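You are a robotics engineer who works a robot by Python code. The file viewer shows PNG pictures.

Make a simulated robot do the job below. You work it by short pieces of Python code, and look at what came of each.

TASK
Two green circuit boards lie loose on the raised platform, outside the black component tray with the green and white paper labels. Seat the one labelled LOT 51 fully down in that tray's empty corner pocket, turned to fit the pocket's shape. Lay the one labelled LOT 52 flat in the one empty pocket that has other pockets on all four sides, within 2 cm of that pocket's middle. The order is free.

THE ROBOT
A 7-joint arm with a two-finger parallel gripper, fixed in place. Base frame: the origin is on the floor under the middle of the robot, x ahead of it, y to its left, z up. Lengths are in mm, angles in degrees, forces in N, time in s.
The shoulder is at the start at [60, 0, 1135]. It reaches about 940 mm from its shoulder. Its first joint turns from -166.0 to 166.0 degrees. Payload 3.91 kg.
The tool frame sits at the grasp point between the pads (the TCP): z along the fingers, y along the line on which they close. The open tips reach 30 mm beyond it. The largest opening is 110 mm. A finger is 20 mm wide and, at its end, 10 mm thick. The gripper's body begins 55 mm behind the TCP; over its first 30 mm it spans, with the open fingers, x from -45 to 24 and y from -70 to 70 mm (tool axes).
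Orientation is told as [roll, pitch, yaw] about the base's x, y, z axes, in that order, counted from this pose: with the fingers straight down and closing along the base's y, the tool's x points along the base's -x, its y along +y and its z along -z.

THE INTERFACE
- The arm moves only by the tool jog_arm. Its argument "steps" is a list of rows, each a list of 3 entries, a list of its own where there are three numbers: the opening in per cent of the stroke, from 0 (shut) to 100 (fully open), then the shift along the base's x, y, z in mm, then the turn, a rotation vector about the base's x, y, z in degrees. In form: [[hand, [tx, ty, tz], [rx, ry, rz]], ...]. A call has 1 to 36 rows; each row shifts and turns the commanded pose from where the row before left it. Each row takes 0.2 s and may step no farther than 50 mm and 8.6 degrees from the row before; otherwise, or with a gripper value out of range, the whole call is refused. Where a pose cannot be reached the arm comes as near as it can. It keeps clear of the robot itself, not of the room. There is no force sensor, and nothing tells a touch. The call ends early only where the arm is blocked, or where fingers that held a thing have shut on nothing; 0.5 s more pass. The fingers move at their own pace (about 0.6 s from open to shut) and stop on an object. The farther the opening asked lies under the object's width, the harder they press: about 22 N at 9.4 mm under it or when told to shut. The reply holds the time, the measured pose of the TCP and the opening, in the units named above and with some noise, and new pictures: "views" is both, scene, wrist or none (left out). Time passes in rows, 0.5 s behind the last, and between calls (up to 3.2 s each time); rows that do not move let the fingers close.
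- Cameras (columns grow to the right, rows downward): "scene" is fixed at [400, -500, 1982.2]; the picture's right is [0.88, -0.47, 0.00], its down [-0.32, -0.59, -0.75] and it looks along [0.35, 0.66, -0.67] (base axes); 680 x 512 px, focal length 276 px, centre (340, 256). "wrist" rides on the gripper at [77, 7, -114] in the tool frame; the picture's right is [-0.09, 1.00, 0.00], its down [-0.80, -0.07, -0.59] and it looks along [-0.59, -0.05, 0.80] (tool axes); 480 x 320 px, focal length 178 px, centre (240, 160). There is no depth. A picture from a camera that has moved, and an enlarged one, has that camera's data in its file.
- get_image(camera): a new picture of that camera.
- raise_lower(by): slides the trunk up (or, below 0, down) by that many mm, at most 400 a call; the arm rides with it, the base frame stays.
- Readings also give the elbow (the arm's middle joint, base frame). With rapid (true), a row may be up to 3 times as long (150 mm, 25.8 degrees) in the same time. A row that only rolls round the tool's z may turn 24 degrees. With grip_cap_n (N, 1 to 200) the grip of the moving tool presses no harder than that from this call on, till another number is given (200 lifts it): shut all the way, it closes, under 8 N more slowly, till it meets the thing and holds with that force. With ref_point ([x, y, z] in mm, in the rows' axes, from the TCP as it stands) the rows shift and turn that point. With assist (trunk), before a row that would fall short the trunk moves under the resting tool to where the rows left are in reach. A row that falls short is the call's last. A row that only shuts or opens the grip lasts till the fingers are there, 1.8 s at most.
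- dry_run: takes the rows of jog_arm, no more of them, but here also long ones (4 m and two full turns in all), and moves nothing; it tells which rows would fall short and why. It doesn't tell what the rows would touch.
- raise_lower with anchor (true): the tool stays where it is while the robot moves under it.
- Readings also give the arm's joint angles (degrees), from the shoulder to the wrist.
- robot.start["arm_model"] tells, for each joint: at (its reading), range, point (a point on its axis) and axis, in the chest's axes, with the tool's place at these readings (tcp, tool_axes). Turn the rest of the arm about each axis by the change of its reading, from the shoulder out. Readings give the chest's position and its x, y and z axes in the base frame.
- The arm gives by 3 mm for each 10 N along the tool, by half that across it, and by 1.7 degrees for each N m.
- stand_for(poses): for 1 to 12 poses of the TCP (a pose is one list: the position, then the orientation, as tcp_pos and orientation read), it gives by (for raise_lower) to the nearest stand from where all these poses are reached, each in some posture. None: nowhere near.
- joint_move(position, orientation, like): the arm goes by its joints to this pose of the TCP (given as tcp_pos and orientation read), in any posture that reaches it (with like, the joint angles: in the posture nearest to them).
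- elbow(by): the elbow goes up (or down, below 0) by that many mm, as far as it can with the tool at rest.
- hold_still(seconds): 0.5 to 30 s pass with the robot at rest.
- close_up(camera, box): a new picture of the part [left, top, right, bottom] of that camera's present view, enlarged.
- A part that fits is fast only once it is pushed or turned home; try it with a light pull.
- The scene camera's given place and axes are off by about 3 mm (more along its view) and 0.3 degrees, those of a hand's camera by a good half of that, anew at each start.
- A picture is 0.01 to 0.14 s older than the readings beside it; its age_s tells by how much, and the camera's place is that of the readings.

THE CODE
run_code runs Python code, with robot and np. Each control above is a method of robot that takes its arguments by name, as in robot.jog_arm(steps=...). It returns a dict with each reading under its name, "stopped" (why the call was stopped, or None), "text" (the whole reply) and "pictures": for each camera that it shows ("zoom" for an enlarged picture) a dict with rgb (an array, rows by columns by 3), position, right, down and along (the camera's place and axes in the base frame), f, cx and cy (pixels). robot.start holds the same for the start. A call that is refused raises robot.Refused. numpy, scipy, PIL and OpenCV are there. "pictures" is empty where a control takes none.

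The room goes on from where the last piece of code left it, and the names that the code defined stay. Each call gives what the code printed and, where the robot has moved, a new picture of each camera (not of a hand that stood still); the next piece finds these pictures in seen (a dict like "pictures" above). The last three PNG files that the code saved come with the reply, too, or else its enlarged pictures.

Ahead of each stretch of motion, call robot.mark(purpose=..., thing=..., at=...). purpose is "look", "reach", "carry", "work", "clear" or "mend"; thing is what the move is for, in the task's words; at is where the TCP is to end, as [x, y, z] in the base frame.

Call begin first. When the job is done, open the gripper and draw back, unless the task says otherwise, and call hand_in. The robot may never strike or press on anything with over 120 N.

Request:
begin()

```text
The code runs in /workdir/runs/start0.
t: 0.0
tcp_pos: [183.9, 282.6, 1463.0]
orientation: [0.0, 0.0, -0.1]
width: 109.9
joint angles: [-53.5, -7.3, 10.5, 77.8, 1.4, 109.4, 64.4]
elbow: [48.1, -8.0, 1516.8]
trunk travel left (down, up): [-580.0, 30.0]
chest position: [0.9, 0.9, 1134.8]
chest axes: [[1.0, -0.0002, 0.0], [0.0002, 1.0, -0.0001], [0.0, 0.0001, 1.0]]
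at 0 s; pictures: scene, wrist
```

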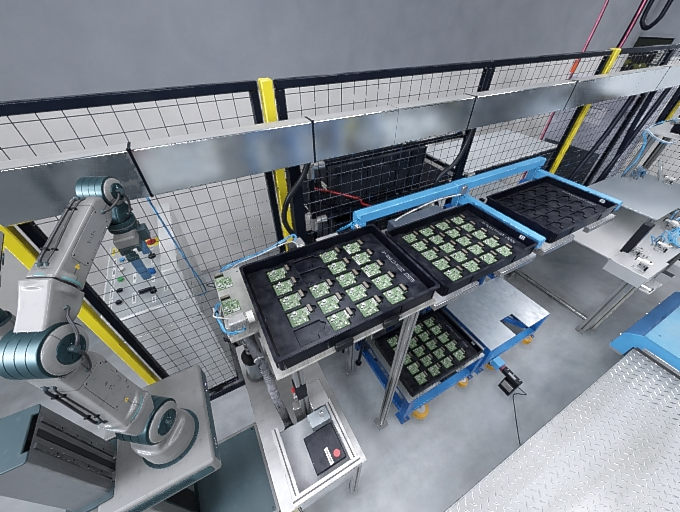

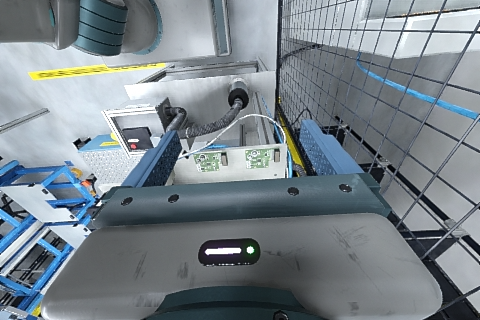

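```python
print(robot.start.keys())
print(robot.start['arm_model'])
for k,v in robot.start['pictures'].items():
    print(k,{a:b for a,b in v.items() if a!='rgb'})
from PIL import Image
r=robot.close_up(camera='scene',box=[200,210,450,390])
print({a:b for a,b in r['pictures']['zoom'].items() if a!='rgb'}, r['pictures']['zoom']['rgb'].shape)
r=robot.close_up(camera='scene',box=[195,255,285,335])
r=robot.close_up(camera='wrist',box=[180,125,290,195])
print(r['text'])
```

```text
dict_keys(['stopped', 'text', 't', 'tcp_pos', 'orientation', 'width', 'joint angles', 'elbow', 'trunk travel left (down, up)', 'chest position', 'chest axes', 'pictures', 'arm_model'])
{'at': [-53.49, -7.27, 10.53, 77.78, 1.41, 109.36, 64.41], 'range': [[-164.0, 164.0], [-84.0, 118.0], [-147.0, 147.0], [2.0, 147.0], [-164.0, 164.0], [-115.0, 115.0], [-172.0, 172.0]], 'point': [[60.0, -0.1, -159.9], [60.0, -0.2, 0.1], [51.4, -11.8, 113.1], [47.8, -5.1, 381.7], [87.2, 79.3, 454.5], [184.2, 281.7, 533.4], [184.2, 281.8, 463.4]], 'axis': [[0.0, 0.0001, -1.0], [-0.8037, 0.595, 0.0001], [-0.0753, -0.1018, 0.992], [-0.898, 0.4393, -0.023], [0.4077, 0.8508, 0.3317], [-0.9018, 0.4321, 0.0001], [0.0, 0.0002, -1.0]], 'slides': [False, False, False, False, False, False, False], 'tcp': [184.2, 281.8, 328.4], 'tool_axes': [[-1.0, 0.0002, 0.0], [0.0002, 1.0, 0.0002], [0.0, 0.0002, -1.0]]}
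scene {'position': array([ 400. , -500. , 1982.2]), 'right': array([ 0.8807, -0.4737,  0.    ]), 'down': array([-0.3151, -0.5858, -0.7467]), 'along': array([ 0.3537,  0.6576, -0.6652]), 'f': 275.8, 'cx': 340.0, 'cy': 256.0, 'age_s': 0.075}
wrist {'position': array([ 107.6,  289.1, 1578.6]), 'right': array([ 8.860e-02,  9.961e-01, -1.000e-04]), 'down': array([ 0.8018, -0.0713,  0.5935]), 'along': array([ 0.5911, -0.0527, -0.8049]), 'f': 178.2, 'cx': 240.0, 'cy': 160.0, 'age_s': 0.045}
{'position': array([ 400. , -500. , 1982.2]), 'right': array([ 0.8807, -0.4737,  0.    ]), 'down': array([-0.3151, -0.5858, -0.7467]), 'along': array([ 0.3537,  0.6576, -0.6652]), 'f': 750.2, 'cx': 380.8, 'cy': 136.3, 'age_s': 0.075} (512, 680, 3)
4.36 times; it has an f, cx and cy of its own
at 0 s; pictures: 002_zoom.png, 003_zoom.png, 004_zoom.png
```

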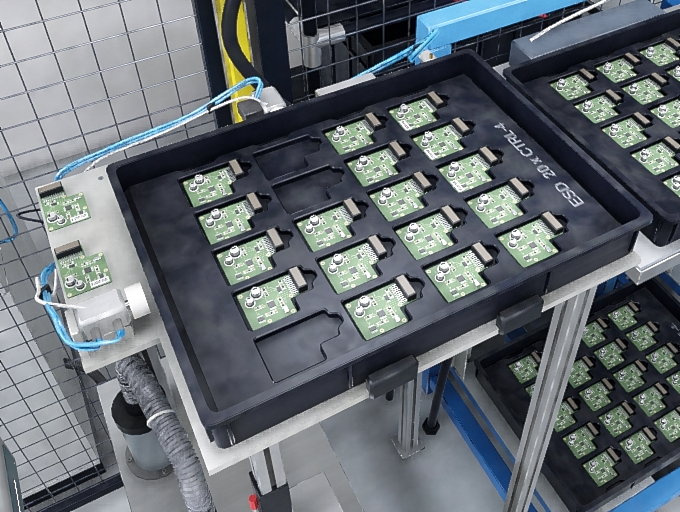

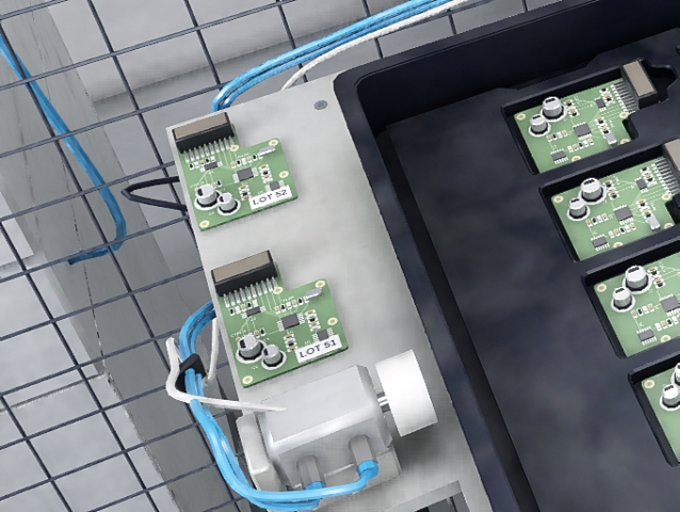

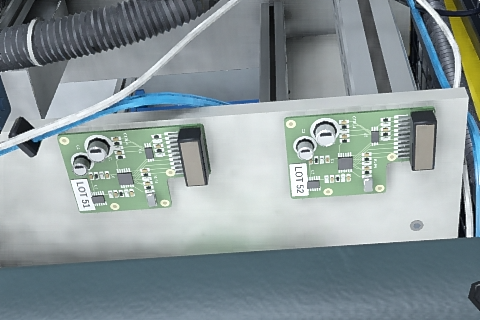

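```python
Z={}
def cu(name,cam,box):
    r=robot.close_up(camera=cam,box=box)
    Z[name]=r['pictures']['zoom']
    return Z[name]
cu('trayL','scene',[235,240,385,380])
cu('trays','scene',[370,160,640,330])
cu('corner','scene',[270,290,360,360])
print({k:(v['rgb'].shape,v['f'],v['cx'],v['cy']) for k,v in Z.items()})
```

```text
{'trayL': ((512, 680, 3), 1008.7, 449.7, 58.5), 'trays': ((512, 680, 3), 694.7, -75.6, 283.7), 'corner': ((512, 680, 3), 2017.5, 522.9, -248.7)}
at 0 s; pictures: 005_zoom.png, 006_zoom.png, 007_zoom.png
```

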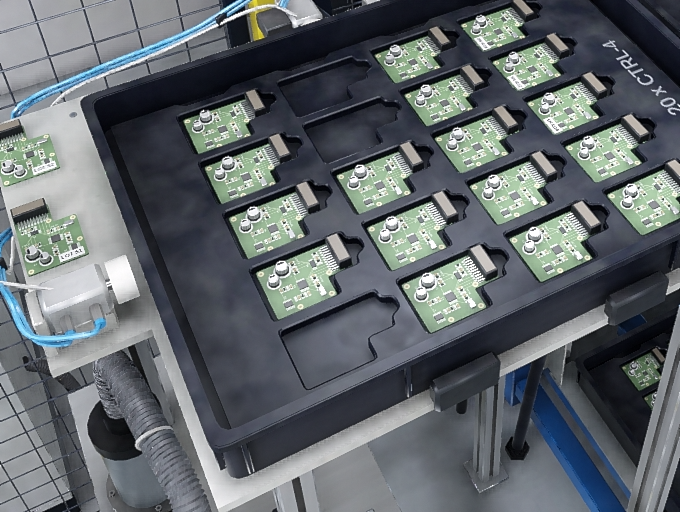

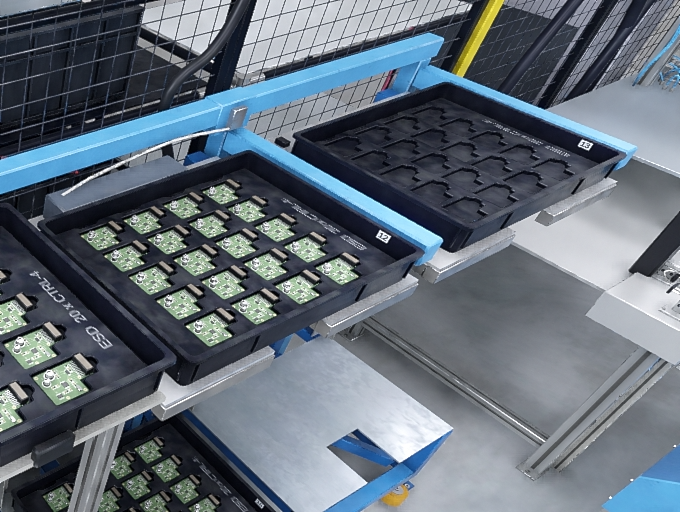

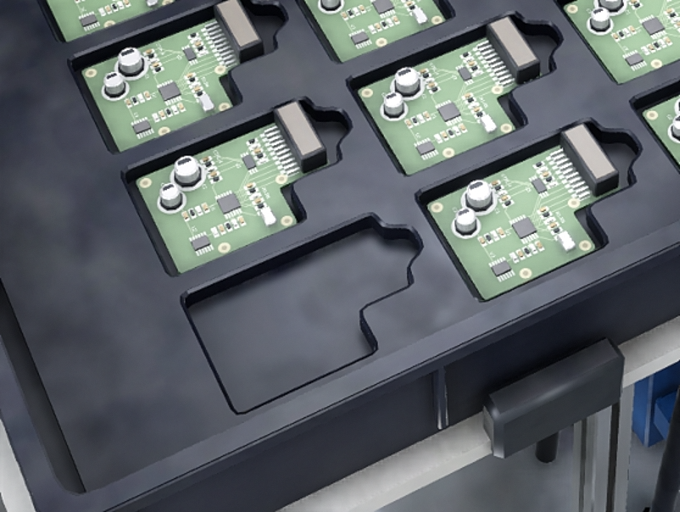

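```python
import cv2
def ray(p,u,v):
    d=p['along']+p['right']*(u-p['cx'])/p['f']+p['down']*(v-p['cy'])/p['f']
    return np.array(p['position'],float), d/np.linalg.norm(d)
def onz(p,u,v,z):
    o,d=ray(p,u,v); return o+d*(z-o[2])/d[2]
def proj(p,X):
    X=np.atleast_2d(X)-p['position']
    R=np.array([p['right'],p['down'],p['along']])
    c=np.linalg.solve(R.T,X.T).T
    return np.c_[p['cx']+p['f']*c[:,0]/c[:,2],p['cy']+p['f']*c[:,1]/c[:,2]]
def tri(*obs):
    A=np.zeros((3,3));b=np.zeros(3);rs=[]
    for p,u,v in obs:
        o,d=ray(p,u,v);M=np.eye(3)-np.outer(d,d);A+=M;b+=M@o;rs.append((o,M))
    X=np.linalg.solve(A,b)
    return X,[round(float(np.linalg.norm(M@(X-o))),2) for o,M in rs]
def save(name,p,s=2):
    im=cv2.resize(p['rgb'],None,fx=s,fy=s,interpolation=cv2.INTER_CUBIC)
    Image.fromarray(im).save(name+'.png')
np.set_printoptions(precision=2,suppress=True)
cu('s51','scene',[212,290,252,320])
cu('s52','scene',[204,268,244,298])
cu('w0','wrist',[188,140,288,180])
save('a',Z['s51'],1);save('b',Z['s52'],1);save('c',Z['w0'],3)
```

```text
at 0 s; pictures: a.png, b.png, c.png
```

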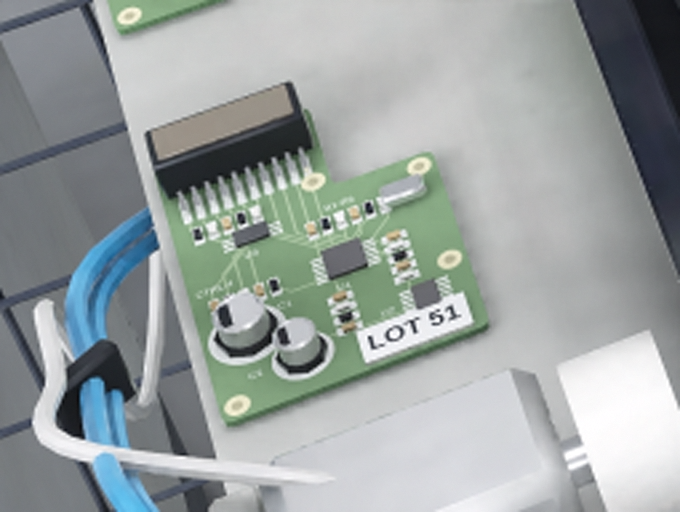

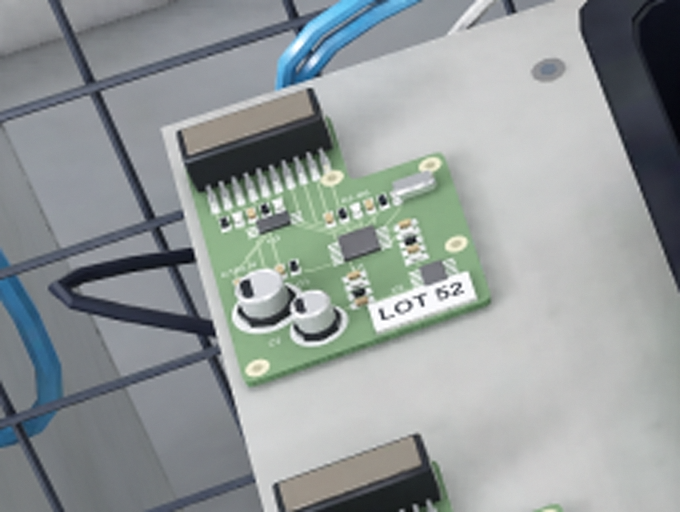

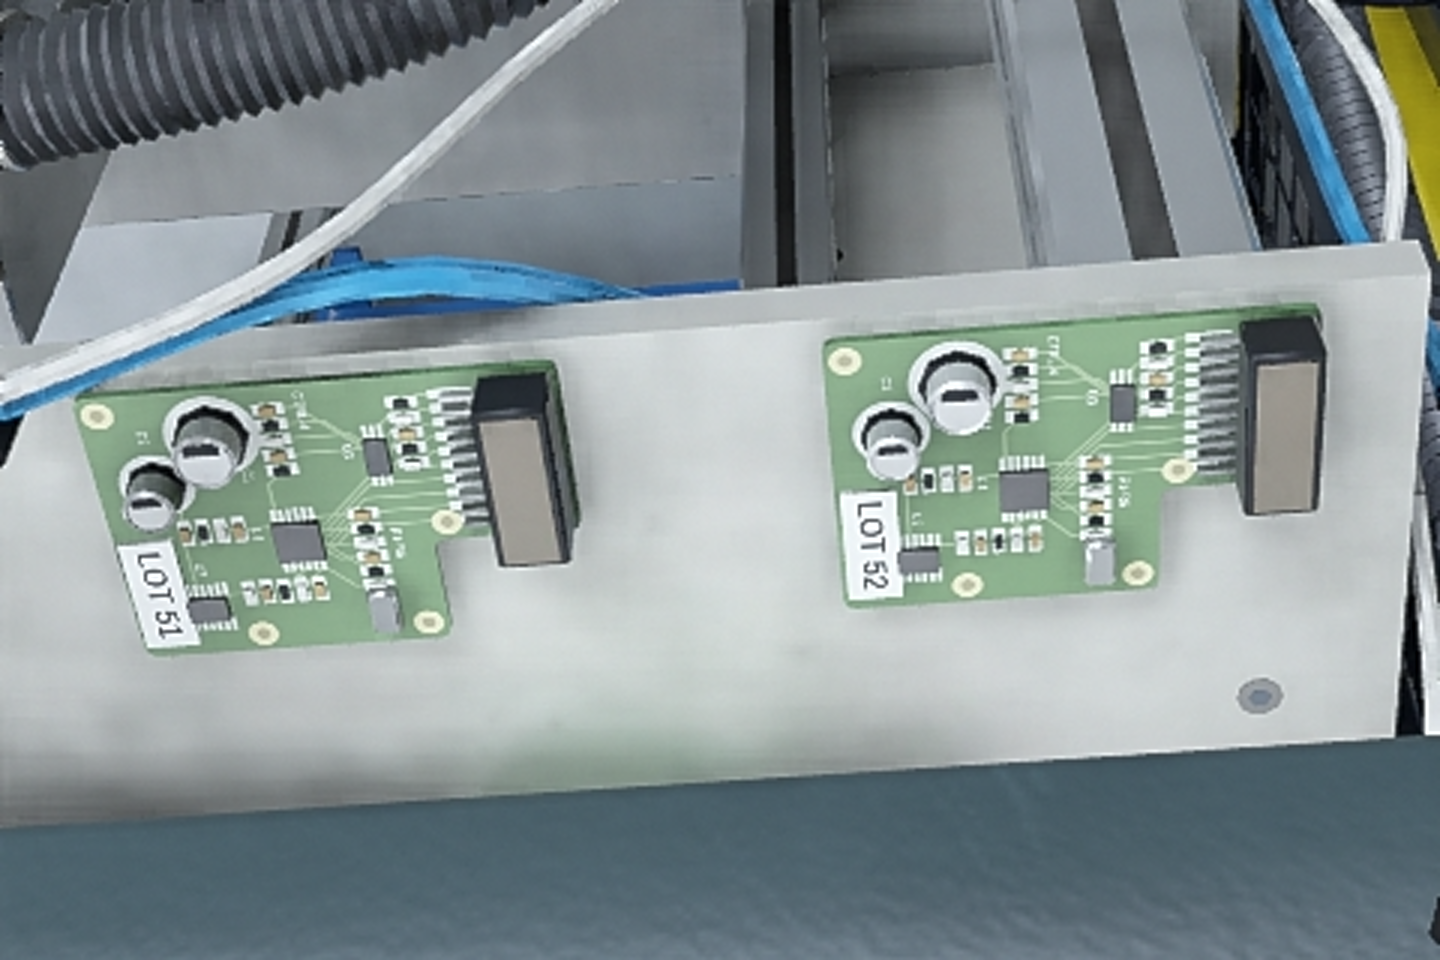

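```python
def s3(u,v,s=3): return ((u+0.5)/s-0.5,(v+0.5)/s-0.5)
pts={'51':[((237,405),(96,416)),((449,260),(263,633)),((419,166),(428,622)),((313,182),(447,522)),
 ((146,131),(472,420)),((292,82),(500,567)),((302,111),(500,567))],
 '52':[((257,368),(844,361)),((456,244),(966,584)),((430,164),(1137,572)),((331,177),(1178,470)),((548,69),(1259,695))]}
for k in pts:
    for a,b in pts[k][:5 if k=='52' else 4]:
        print(k,tri((Z['s'+k],*a),(Z['w0'],*s3(*b))))
print('tan corners')
for a,b in [((151,131),(535,416)),((285,86),(562,559)),((294,112),(506,563)),((160,158),(480,420))]:
    print(tri((Z['s51'],*a),(Z['w0'],*s3(*b))))
for a,b in [((182,130),(1316,360)),((307,91),(1313,508)),((315,114),(1255,511)),((190,155),(1256,363))]:
    print(tri((Z['s52'],*a),(Z['w0'],*s3(*b))))
print('board corners')
for a,b in [((226,423),(76,397)),((489,323),(149,656)),((433,151),(452,638))]:
    print(tri((Z['s51'],*a),(Z['w0'],*s3(*b))))
print('caps')
for a,b in [((240,311),(203,461)),((297,335),(150,508))]:
    print(tri((Z['s51'],*a),(Z['w0'],*s3(*b))))
```

```text
51 (array([ 331.58,  161.83, 1238.99]), [2.99, 2.99])
51 (array([ 378.47,  179.4 , 1238.93]), [3.22, 3.22])
51 (array([ 378.55,  208.02, 1239.05]), [3.13, 3.13])
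51 (array([ 357.61,  214.56, 1238.86]), [3.24, 3.24])
52 (array([ 331.43,  282.22, 1238.88]), [3.26, 3.26])
52 (array([ 378.31,  299.66, 1238.99]), [3.24, 3.24])
52 (array([ 378.29,  328.37, 1239.07]), [3.18, 3.18])
52 (array([ 357.26,  334.91, 1239.26]), [3.34, 3.34])
52 (array([ 409.62,  349.91, 1236.81]), [3.22, 3.22])
tan corners
(array([ 330.43,  234.06, 1250.01]), [2.82, 2.82])
(array([ 358.53,  234.23, 1249.72]), [3.34, 3.34])
(array([ 358.58,  225.25, 1250.05]), [3.07, 3.07])
(array([ 330.64,  225.46, 1249.9 ]), [2.68, 2.68])
(array([ 330.3 ,  354.32, 1250.15]), [3.11, 3.11])
(array([ 358.45,  354.7 , 1249.96]), [3.62, 3.62])
(array([ 358.52,  345.69, 1249.94]), [3.36, 3.36])
(array([ 330.45,  345.36, 1249.74]), [2.99, 2.99])
board corners
(array([ 328.51,  159.16, 1237.88]), [2.86, 2.86])
(array([ 381.96,  158.78, 1238.85]), [3.14, 3.14])
(array([ 382.33,  211.35, 1238.77]), [3.42, 3.42])
caps
(array([ 337.27,  179.47, 1246.02]), [2.72, 2.72])
(array([ 346.36,  168.54, 1245.08]), [2.8, 2.8])
at 0 s; pictures: none, as the robot has not moved
```

```python
cu('pk','scene',[282,302,338,350])
cu('pk2','scene',[286,252,342,300])
cu('nb','scene',[318,298,366,336])
save('a',Z['pk'],2);save('b',Z['pk2'],2);save('c',Z['nb'],2)
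```

```text
at 0 s; pictures: a.png, b.png, c.png
```

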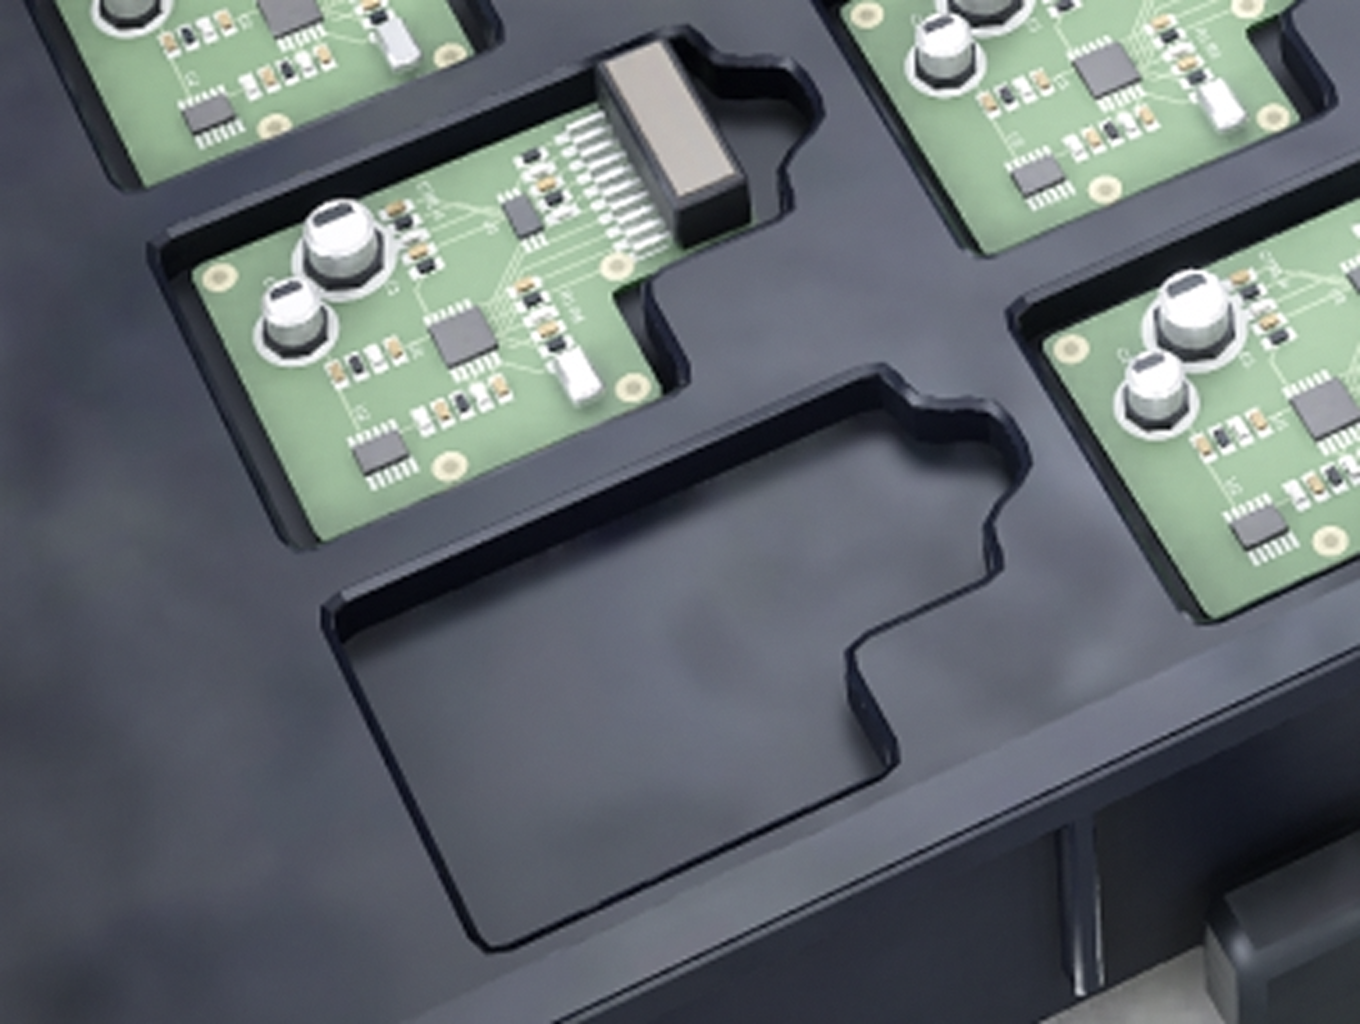

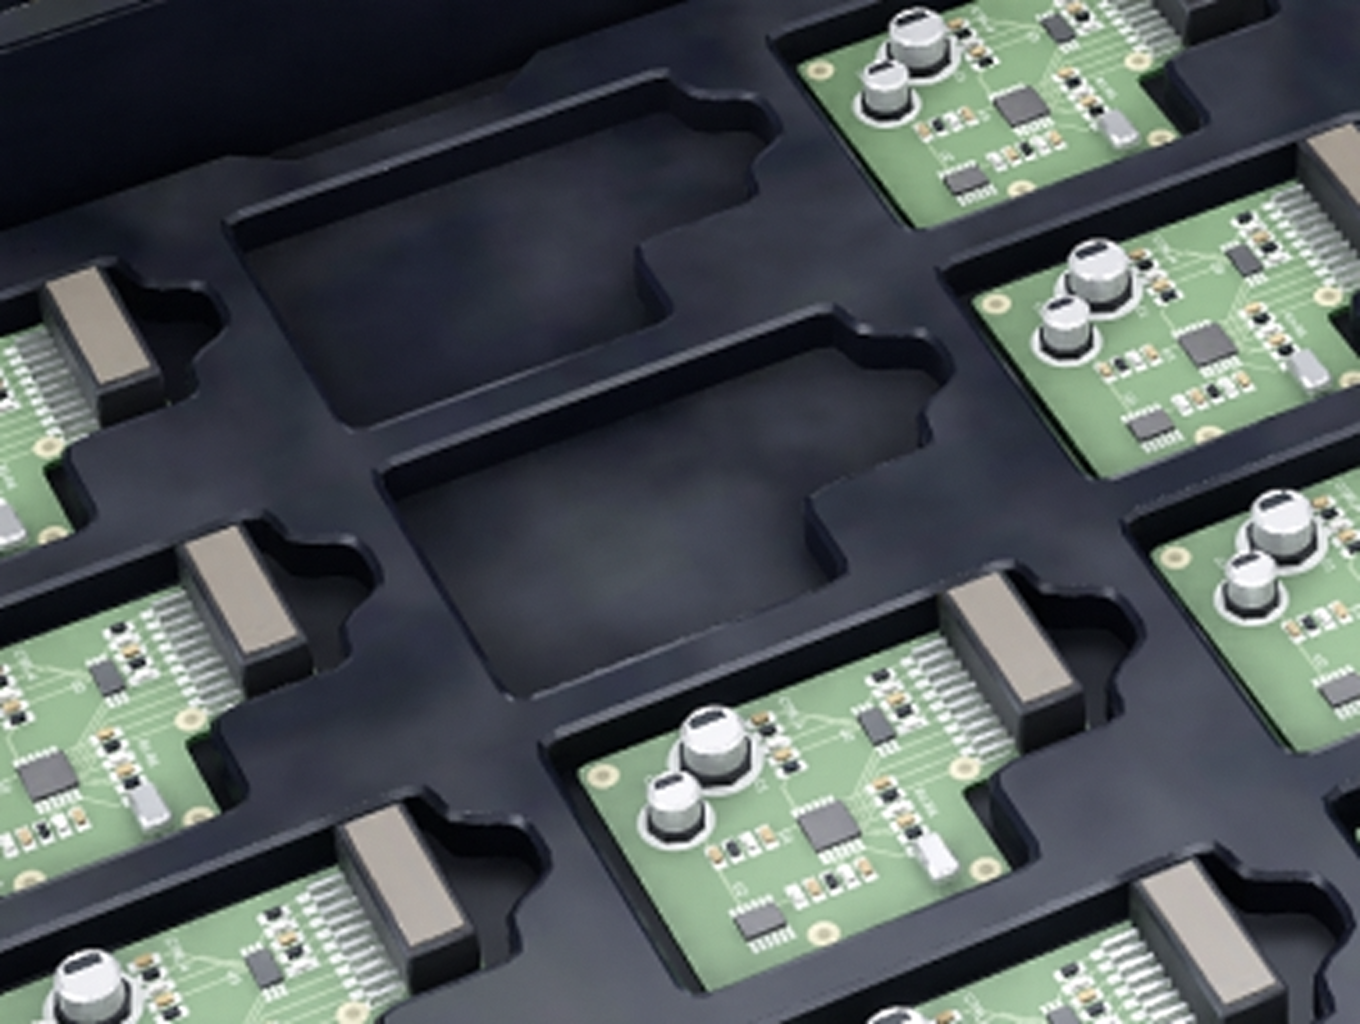

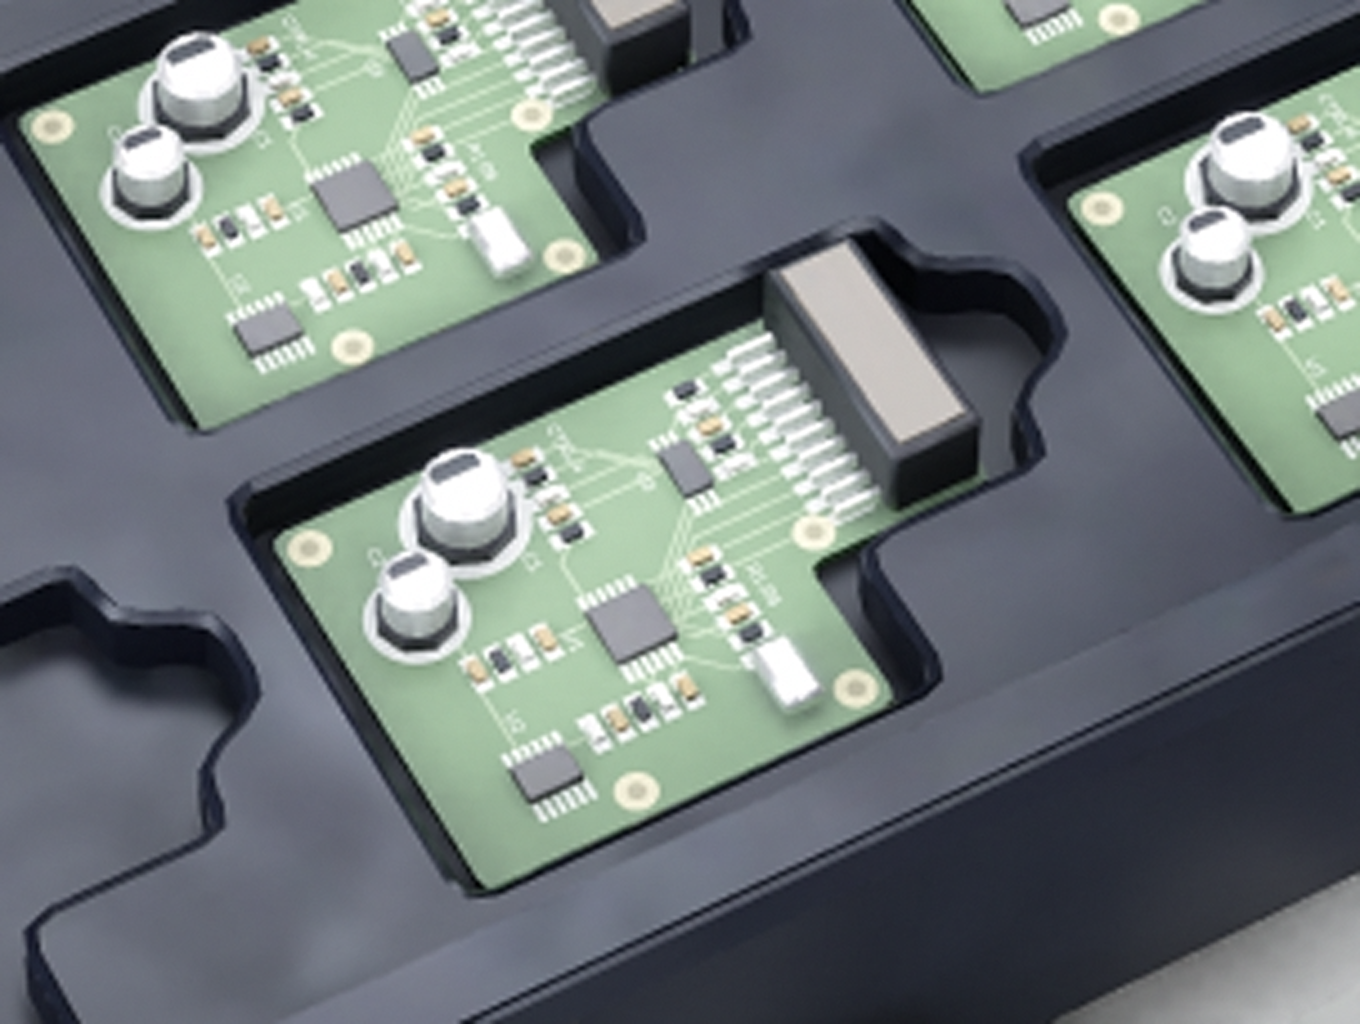

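```python
from scipy.optimize import least_squares
def hole(p,u,v,r=14):
    # refine centre of the pale ring
    im=p['rgb'].astype(float)
    for it in range(4):
        x0,y0=int(round(u)),int(round(v))
        ys,xs=np.mgrid[y0-r:y0+r+1,x0-r:x0+r+1]
        ok=(ys>=0)&(xs>=0)&(ys<im.shape[0])&(xs<im.shape[1])&((xs-u)**2+(ys-v)**2<=r*r)
        c=im[ys[ok],xs[ok]]
        s=c[:,0]/np.maximum(c[:,1],1)
        w=np.clip((s-0.88)/0.08,0,1)*(c[:,0]>130)*(c[:,2]<c[:,0]-5)
        u,v=(xs[ok]*w).sum()/w.sum(),(ys[ok]*w).sum()/w.sum()
    return u,v
Hs={}
for k in ['51','52']:
    Hs[k]=np.array([onz(Z['s'+k],*hole(Z['s'+k],*a,16),1239) for a,b in pts[k][:4]])
    Hw=np.array([onz(Z['w0'],*hole(Z['w0'],*s3(*b),7),1239) for a,b in pts[k][:4]])
    print(k,Hs[k]-Hs[k][0],Hs[k][0],'\n',Hw-Hw[0],Hw[0])
H=((Hs['51']-Hs['51'][0])+(Hs['52']-Hs['52'][0]))/2
HM=np.c_[H[:,1],-H[:,0],H[:,2]]
def Rz(a):
    a=np.radians(a);return np.array([[np.cos(a),-np.sin(a),0],[np.sin(a),np.cos(a),0],[0,0,1]])
def fitb(p,uv,x0):
    f=lambda x:(proj(p,HM@Rz(x[3]).T+x[:3])-uv).ravel()
    r=least_squares(f,x0);return r.x,np.abs(r.fun).max()
for n,uv in [('pk',[(219,276),(451,466),(633,387),(617,266)]),('nb',[(310,548),(637,791),(856,688),(815,532)]),('pk2',[(602,776),(823,933),(985,869),(964,768)])]:
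    uv=np.array([hole(Z[n],*s3(*a,2),13) for a in uv])
    print(n,fitb(Z[n],uv,[500,100,1240,0]))
for z in [1245,1250,1255]:
    print(z)
    print(np.array([onz(Z['pk'],*s3(*a,2),z) for a in [(318,600),(884,360),(918,392),(995,398),(1032,462),(997,525),(1004,575),(850,645),(903,768),(485,958)]]))
```

```text
51 [[ 0.    0.    0.  ]
 [46.95 17.29  0.  ]
 [46.98 45.69  0.  ]
 [25.92 52.59  0.  ]] [ 329.29  159.4  1239.  ] 
 [[ 0.    0.    0.  ]
 [47.27 17.7   0.  ]
 [47.29 46.38  0.  ]
 [26.14 52.93  0.  ]] [ 334.71  162.98 1239.  ]
52 [[ 0.    0.    0.  ]
 [46.95 17.25  0.  ]
 [46.96 45.68  0.  ]
 [25.89 52.58  0.  ]] [ 329.29  278.94 1239.  ] 
 [[ 0.    0.    0.  ]
 [47.28 17.67  0.  ]
 [47.34 46.45  0.  ]
 [26.17 53.04  0.  ]] [ 334.7   283.94 1239.  ]
pk (array([ 505.75,   40.23, 1264.53,    0.27]), np.float64(0.6252444948721063))
nb (array([ 611.1 ,  -29.96, 1263.42,    0.54]), np.float64(0.8364480588510332))
pk2 (array([ 611.98,  110.46, 1263.96,   -0.06]), np.float64(0.5920793213006164))
1245
[[ 501.32   -5.38 1245.  ]
 [ 591.12   -6.47 1245.  ]
 [ 593.16  -14.06 1245.  ]
 [ 602.81  -20.46 1245.  ]
 [ 602.7   -33.18 1245.  ]
 [ 593.4   -40.51 1245.  ]
 [ 590.58  -48.62 1245.  ]
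 [ 565.97  -48.63 1245.  ]
 [ 564.17  -70.3  1245.  ]
 [ 500.98  -69.74 1245.  ]]
1250
[[ 500.63   -8.73 1250.  ]
 [ 589.82   -9.81 1250.  ]
 [ 591.85  -17.35 1250.  ]
 [ 601.43  -23.71 1250.  ]
 [ 601.33  -36.34 1250.  ]
 [ 592.08  -43.63 1250.  ]
 [ 589.29  -51.69 1250.  ]
 [ 564.84  -51.69 1250.  ]
 [ 563.06  -73.21 1250.  ]
 [ 500.3   -72.66 1250.  ]]
1255
[[ 499.95  -12.08 1255.  ]
 [ 588.52  -13.16 1255.  ]
 [ 590.54  -20.65 1255.  ]
 [ 600.06  -26.97 1255.  ]
 [ 599.95  -39.51 1255.  ]
 [ 590.77  -46.74 1255.  ]
 [ 588.    -54.75 1255.  ]
 [ 563.72  -54.76 1255.  ]
 [ 561.94  -76.12 1255.  ]
 [ 499.61  -75.58 1255.  ]]
at 0 s; pictures: none, as the robot has not moved
```

```python
def ortho(p,x0,x1,y0,y1,z,s=8,grid=10):
    W=int((x1-x0)*s);Hh=int((y1-y0)*s)
    xs=x0+(np.arange(W))/s; ys=y1-(np.arange(Hh))/s
    X,Y=np.meshgrid(xs,ys)
    uv=proj(p,np.c_[X.ravel(),Y.ravel(),np.full(X.size,z)]).astype(np.float32)
    im=cv2.remap(p['rgb'],uv[:,0].reshape(Hh,W),uv[:,1].reshape(Hh,W),cv2.INTER_CUBIC)
    im=(255*(im/255.)**0.65).astype(np.uint8)
    if grid:
        for x in np.arange(np.ceil(x0/grid)*grid,x1,grid):
            u=int(round((x-x0)*s))
            cv2.putText(im,str(int(x)),(u-12,12),0,0.4,(255,255,0),1)
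            for y in np.arange(np.ceil(y0/grid)*grid,y1,grid):
                v=int(round((y1-y)*s)); cv2.drawMarker(im,(u,v),(255,60,60),cv2.MARKER_CROSS,6,1)
        for y in np.arange(np.ceil(y0/grid)*grid,y1,grid):
            cv2.putText(im,str(int(y)),(0,int(round((y1-y)*s))+4),0,0.4,(255,255,0),1)
    return im
Image.fromarray(ortho(Z['pk'],485,615,-100,60,1271)).save('a.png')
# wall depth: far corner top (884,368) and bottom (885,405)
def vheight(p,top,bot,zb):
    B=onz(p,*bot,zb);o,d=ray(p,*top)
    t=((B-o)[:2]@d[:2])/(d[:2]@d[:2]);return o+d*t,B
print(vheight(Z['pk'],s3(882,363,2),s3(885,406,2),1262.3))
print(vheight(Z['nb'],s3(893,460,2),s3(896,507,2),1264))
print(vheight(Z['nb'],s3(977,420,2),s3(978,470,2),1264))
cu('rim','scene',[255,320,325,380]);save('b',Z['rim'],2)
cu('grip','scene',[95,205,185,295]);save('c',Z['grip'],2)
```

```text
(array([ 583.43,  -25.41, 1272.8 ]), array([ 583.36,  -25.38, 1262.3 ]))
(array([ 673.16,  -57.14, 1273.01]), array([ 673.64,  -57.44, 1264.  ]))
(array([ 684.33,  -57.23, 1273.58]), array([ 684.68,  -57.46, 1264.  ]))
at 0 s; pictures: a.png, b.png, c.png
```

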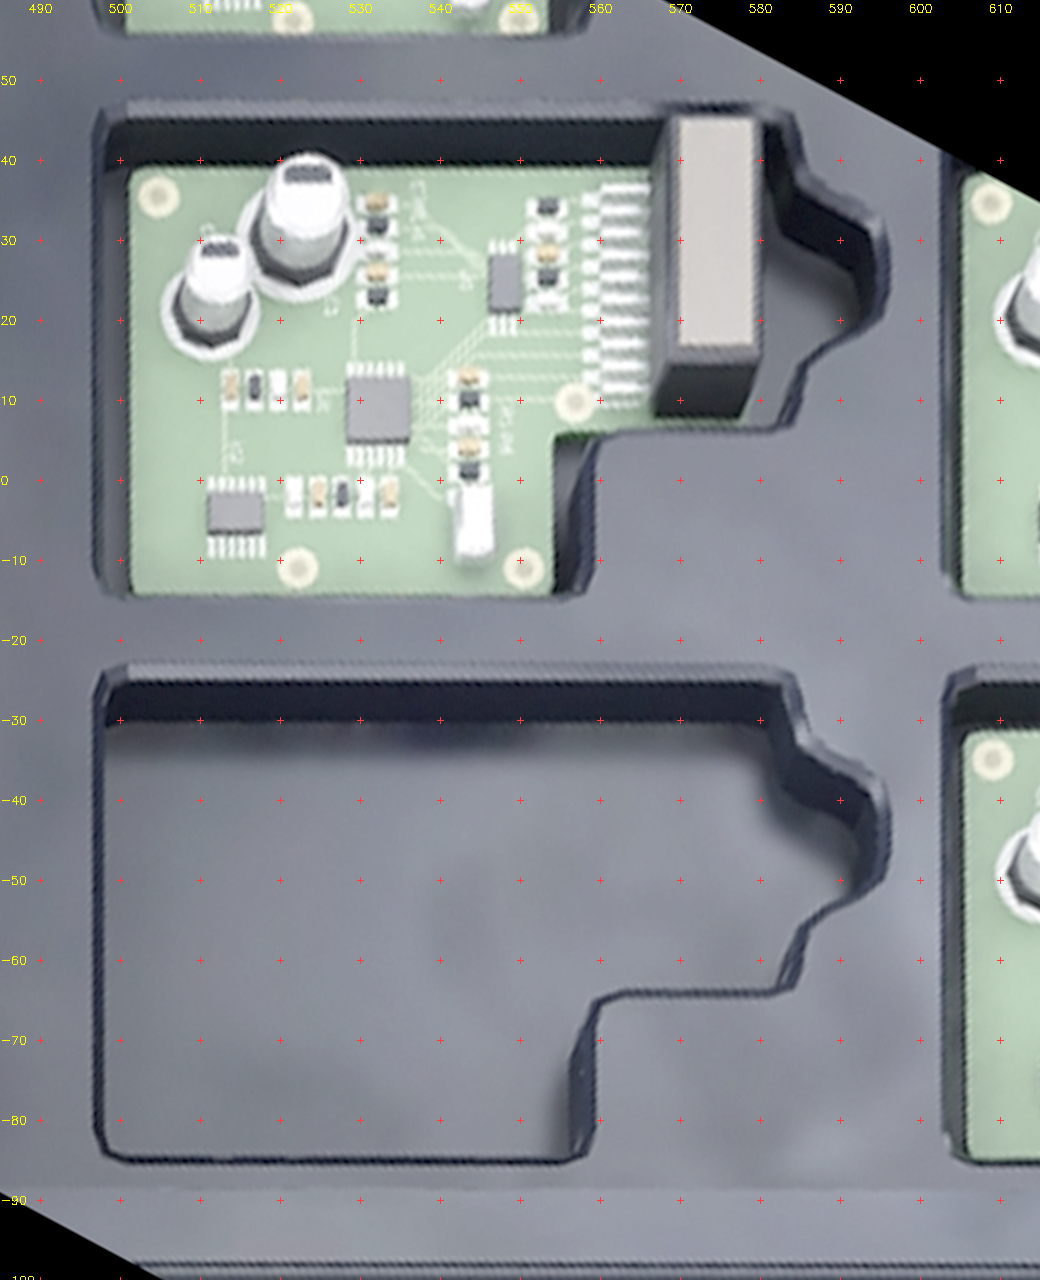

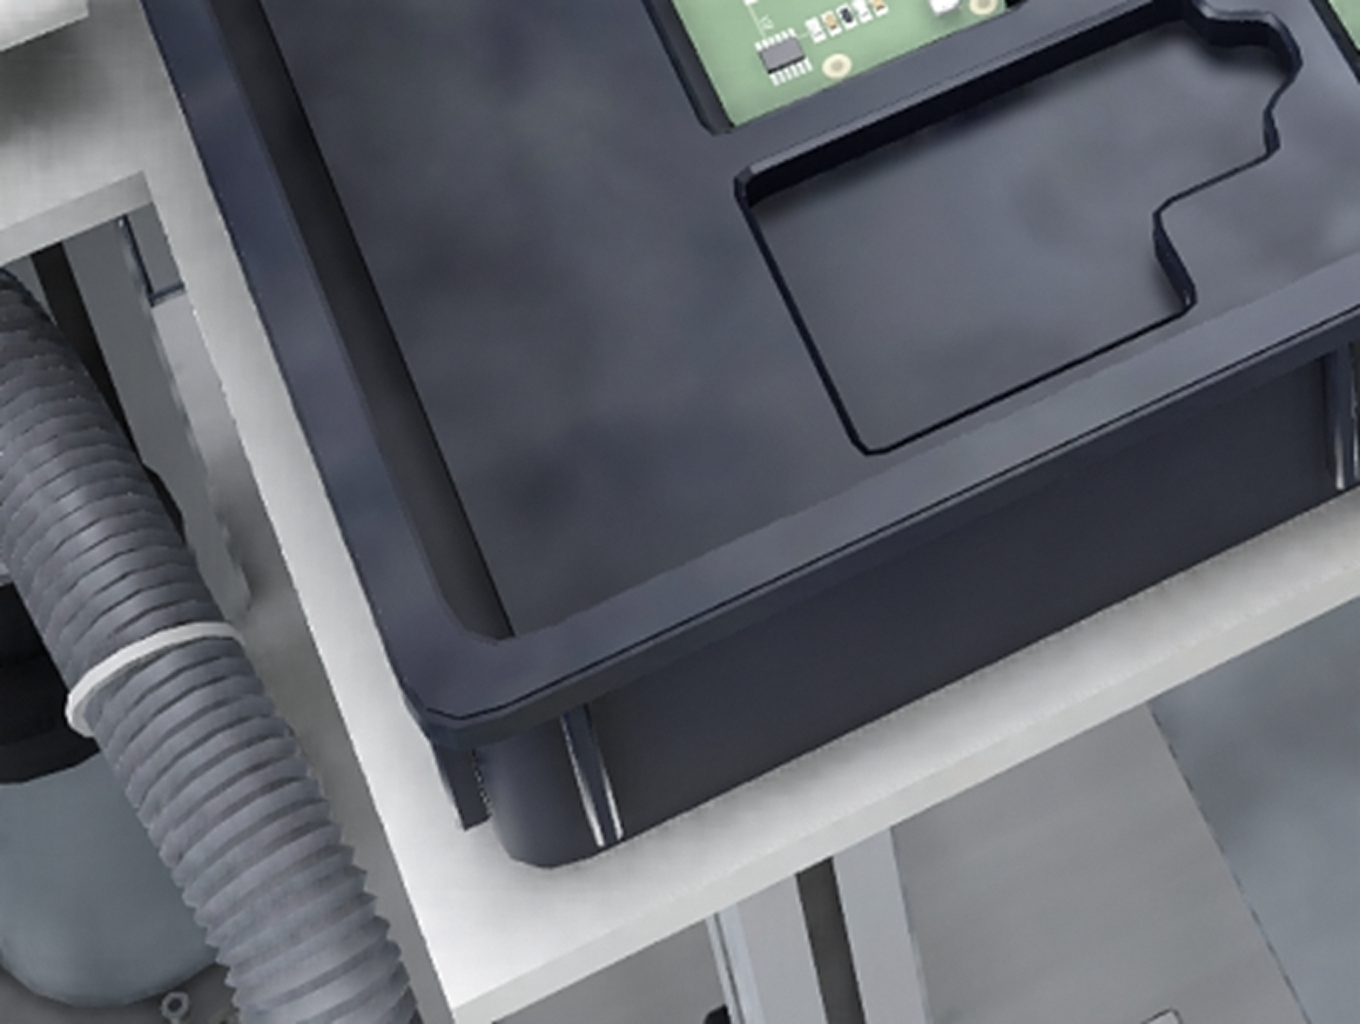

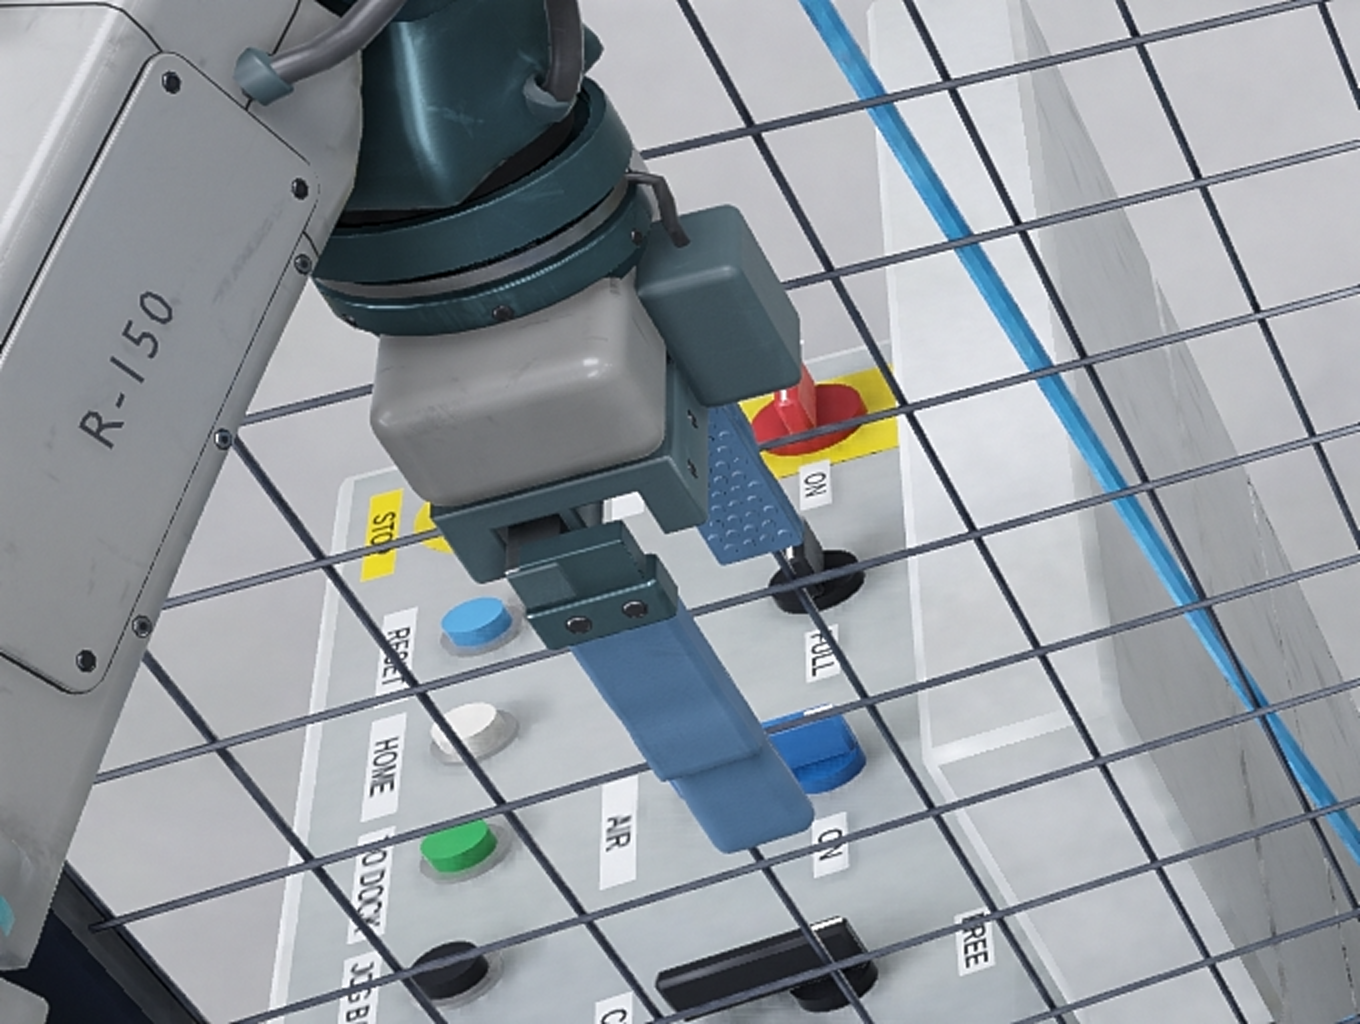

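```python
S0=robot.start['pictures']['scene'];W0=robot.start['pictures']['wrist']
print('fence floor',onz(W0,278,40,0),onz(W0,277,100,0),onz(S0,225,392,0),onz(S0,225,392,150))
for y in [400,450,500]:
    for uv in [(200,183),(200,137),(320,160)]:
        o,d=ray(S0,*uv);print(y,uv,o+d*(y-o[1])/d[1])
print('rim',vheight(Z['rim'],s3(565,690,2),s3(607,850,2),1237.3))
cu('wf','wrist',[230,60,410,200]);save('a',Z['wf'],3)
cu('wfl','wrist',[110,100,260,200]);save('b',Z['wfl'],3)
cu('tub','scene',[200,215,320,305]);save('c',Z['tub'],2)
print(robot.stand_for(poses=[[346,230,1275,0,0,0],[346,350,1275,0,0,0],[576,-42,1303,0,0,-90],[682,168,1303,0,0,-90],[576,-42,1380,0,0,-90],[682,168,1420,0,0,-90]])['text'])
```

```text
fence floor [199.41 561.32   0.  ] [641.05 568.96   0.  ] [ 76.02 586.14   0.  ] [100.54 503.95 150.  ]
400 (200, 183) [ 391.49  400.   1582.62]
400 (200, 137) [ 433.32  400.   1713.94]
400 (320, 160) [ 801.36  400.   1575.03]
450 (200, 183) [ 391.02  450.   1560.42]
450 (200, 137) [ 435.17  450.   1699.04]
450 (320, 160) [ 823.66  450.   1552.41]
500 (200, 183) [ 390.55  500.   1538.22]
500 (200, 137) [ 437.02  500.   1684.13]
500 (320, 160) [ 845.96  500.   1529.79]
rim (array([ 438.85, -110.25, 1289.62]), array([ 438.51, -110.22, 1237.3 ]))
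by: None
at 0 s; pictures: scene, wrist, a.png, b.png, c.png
```

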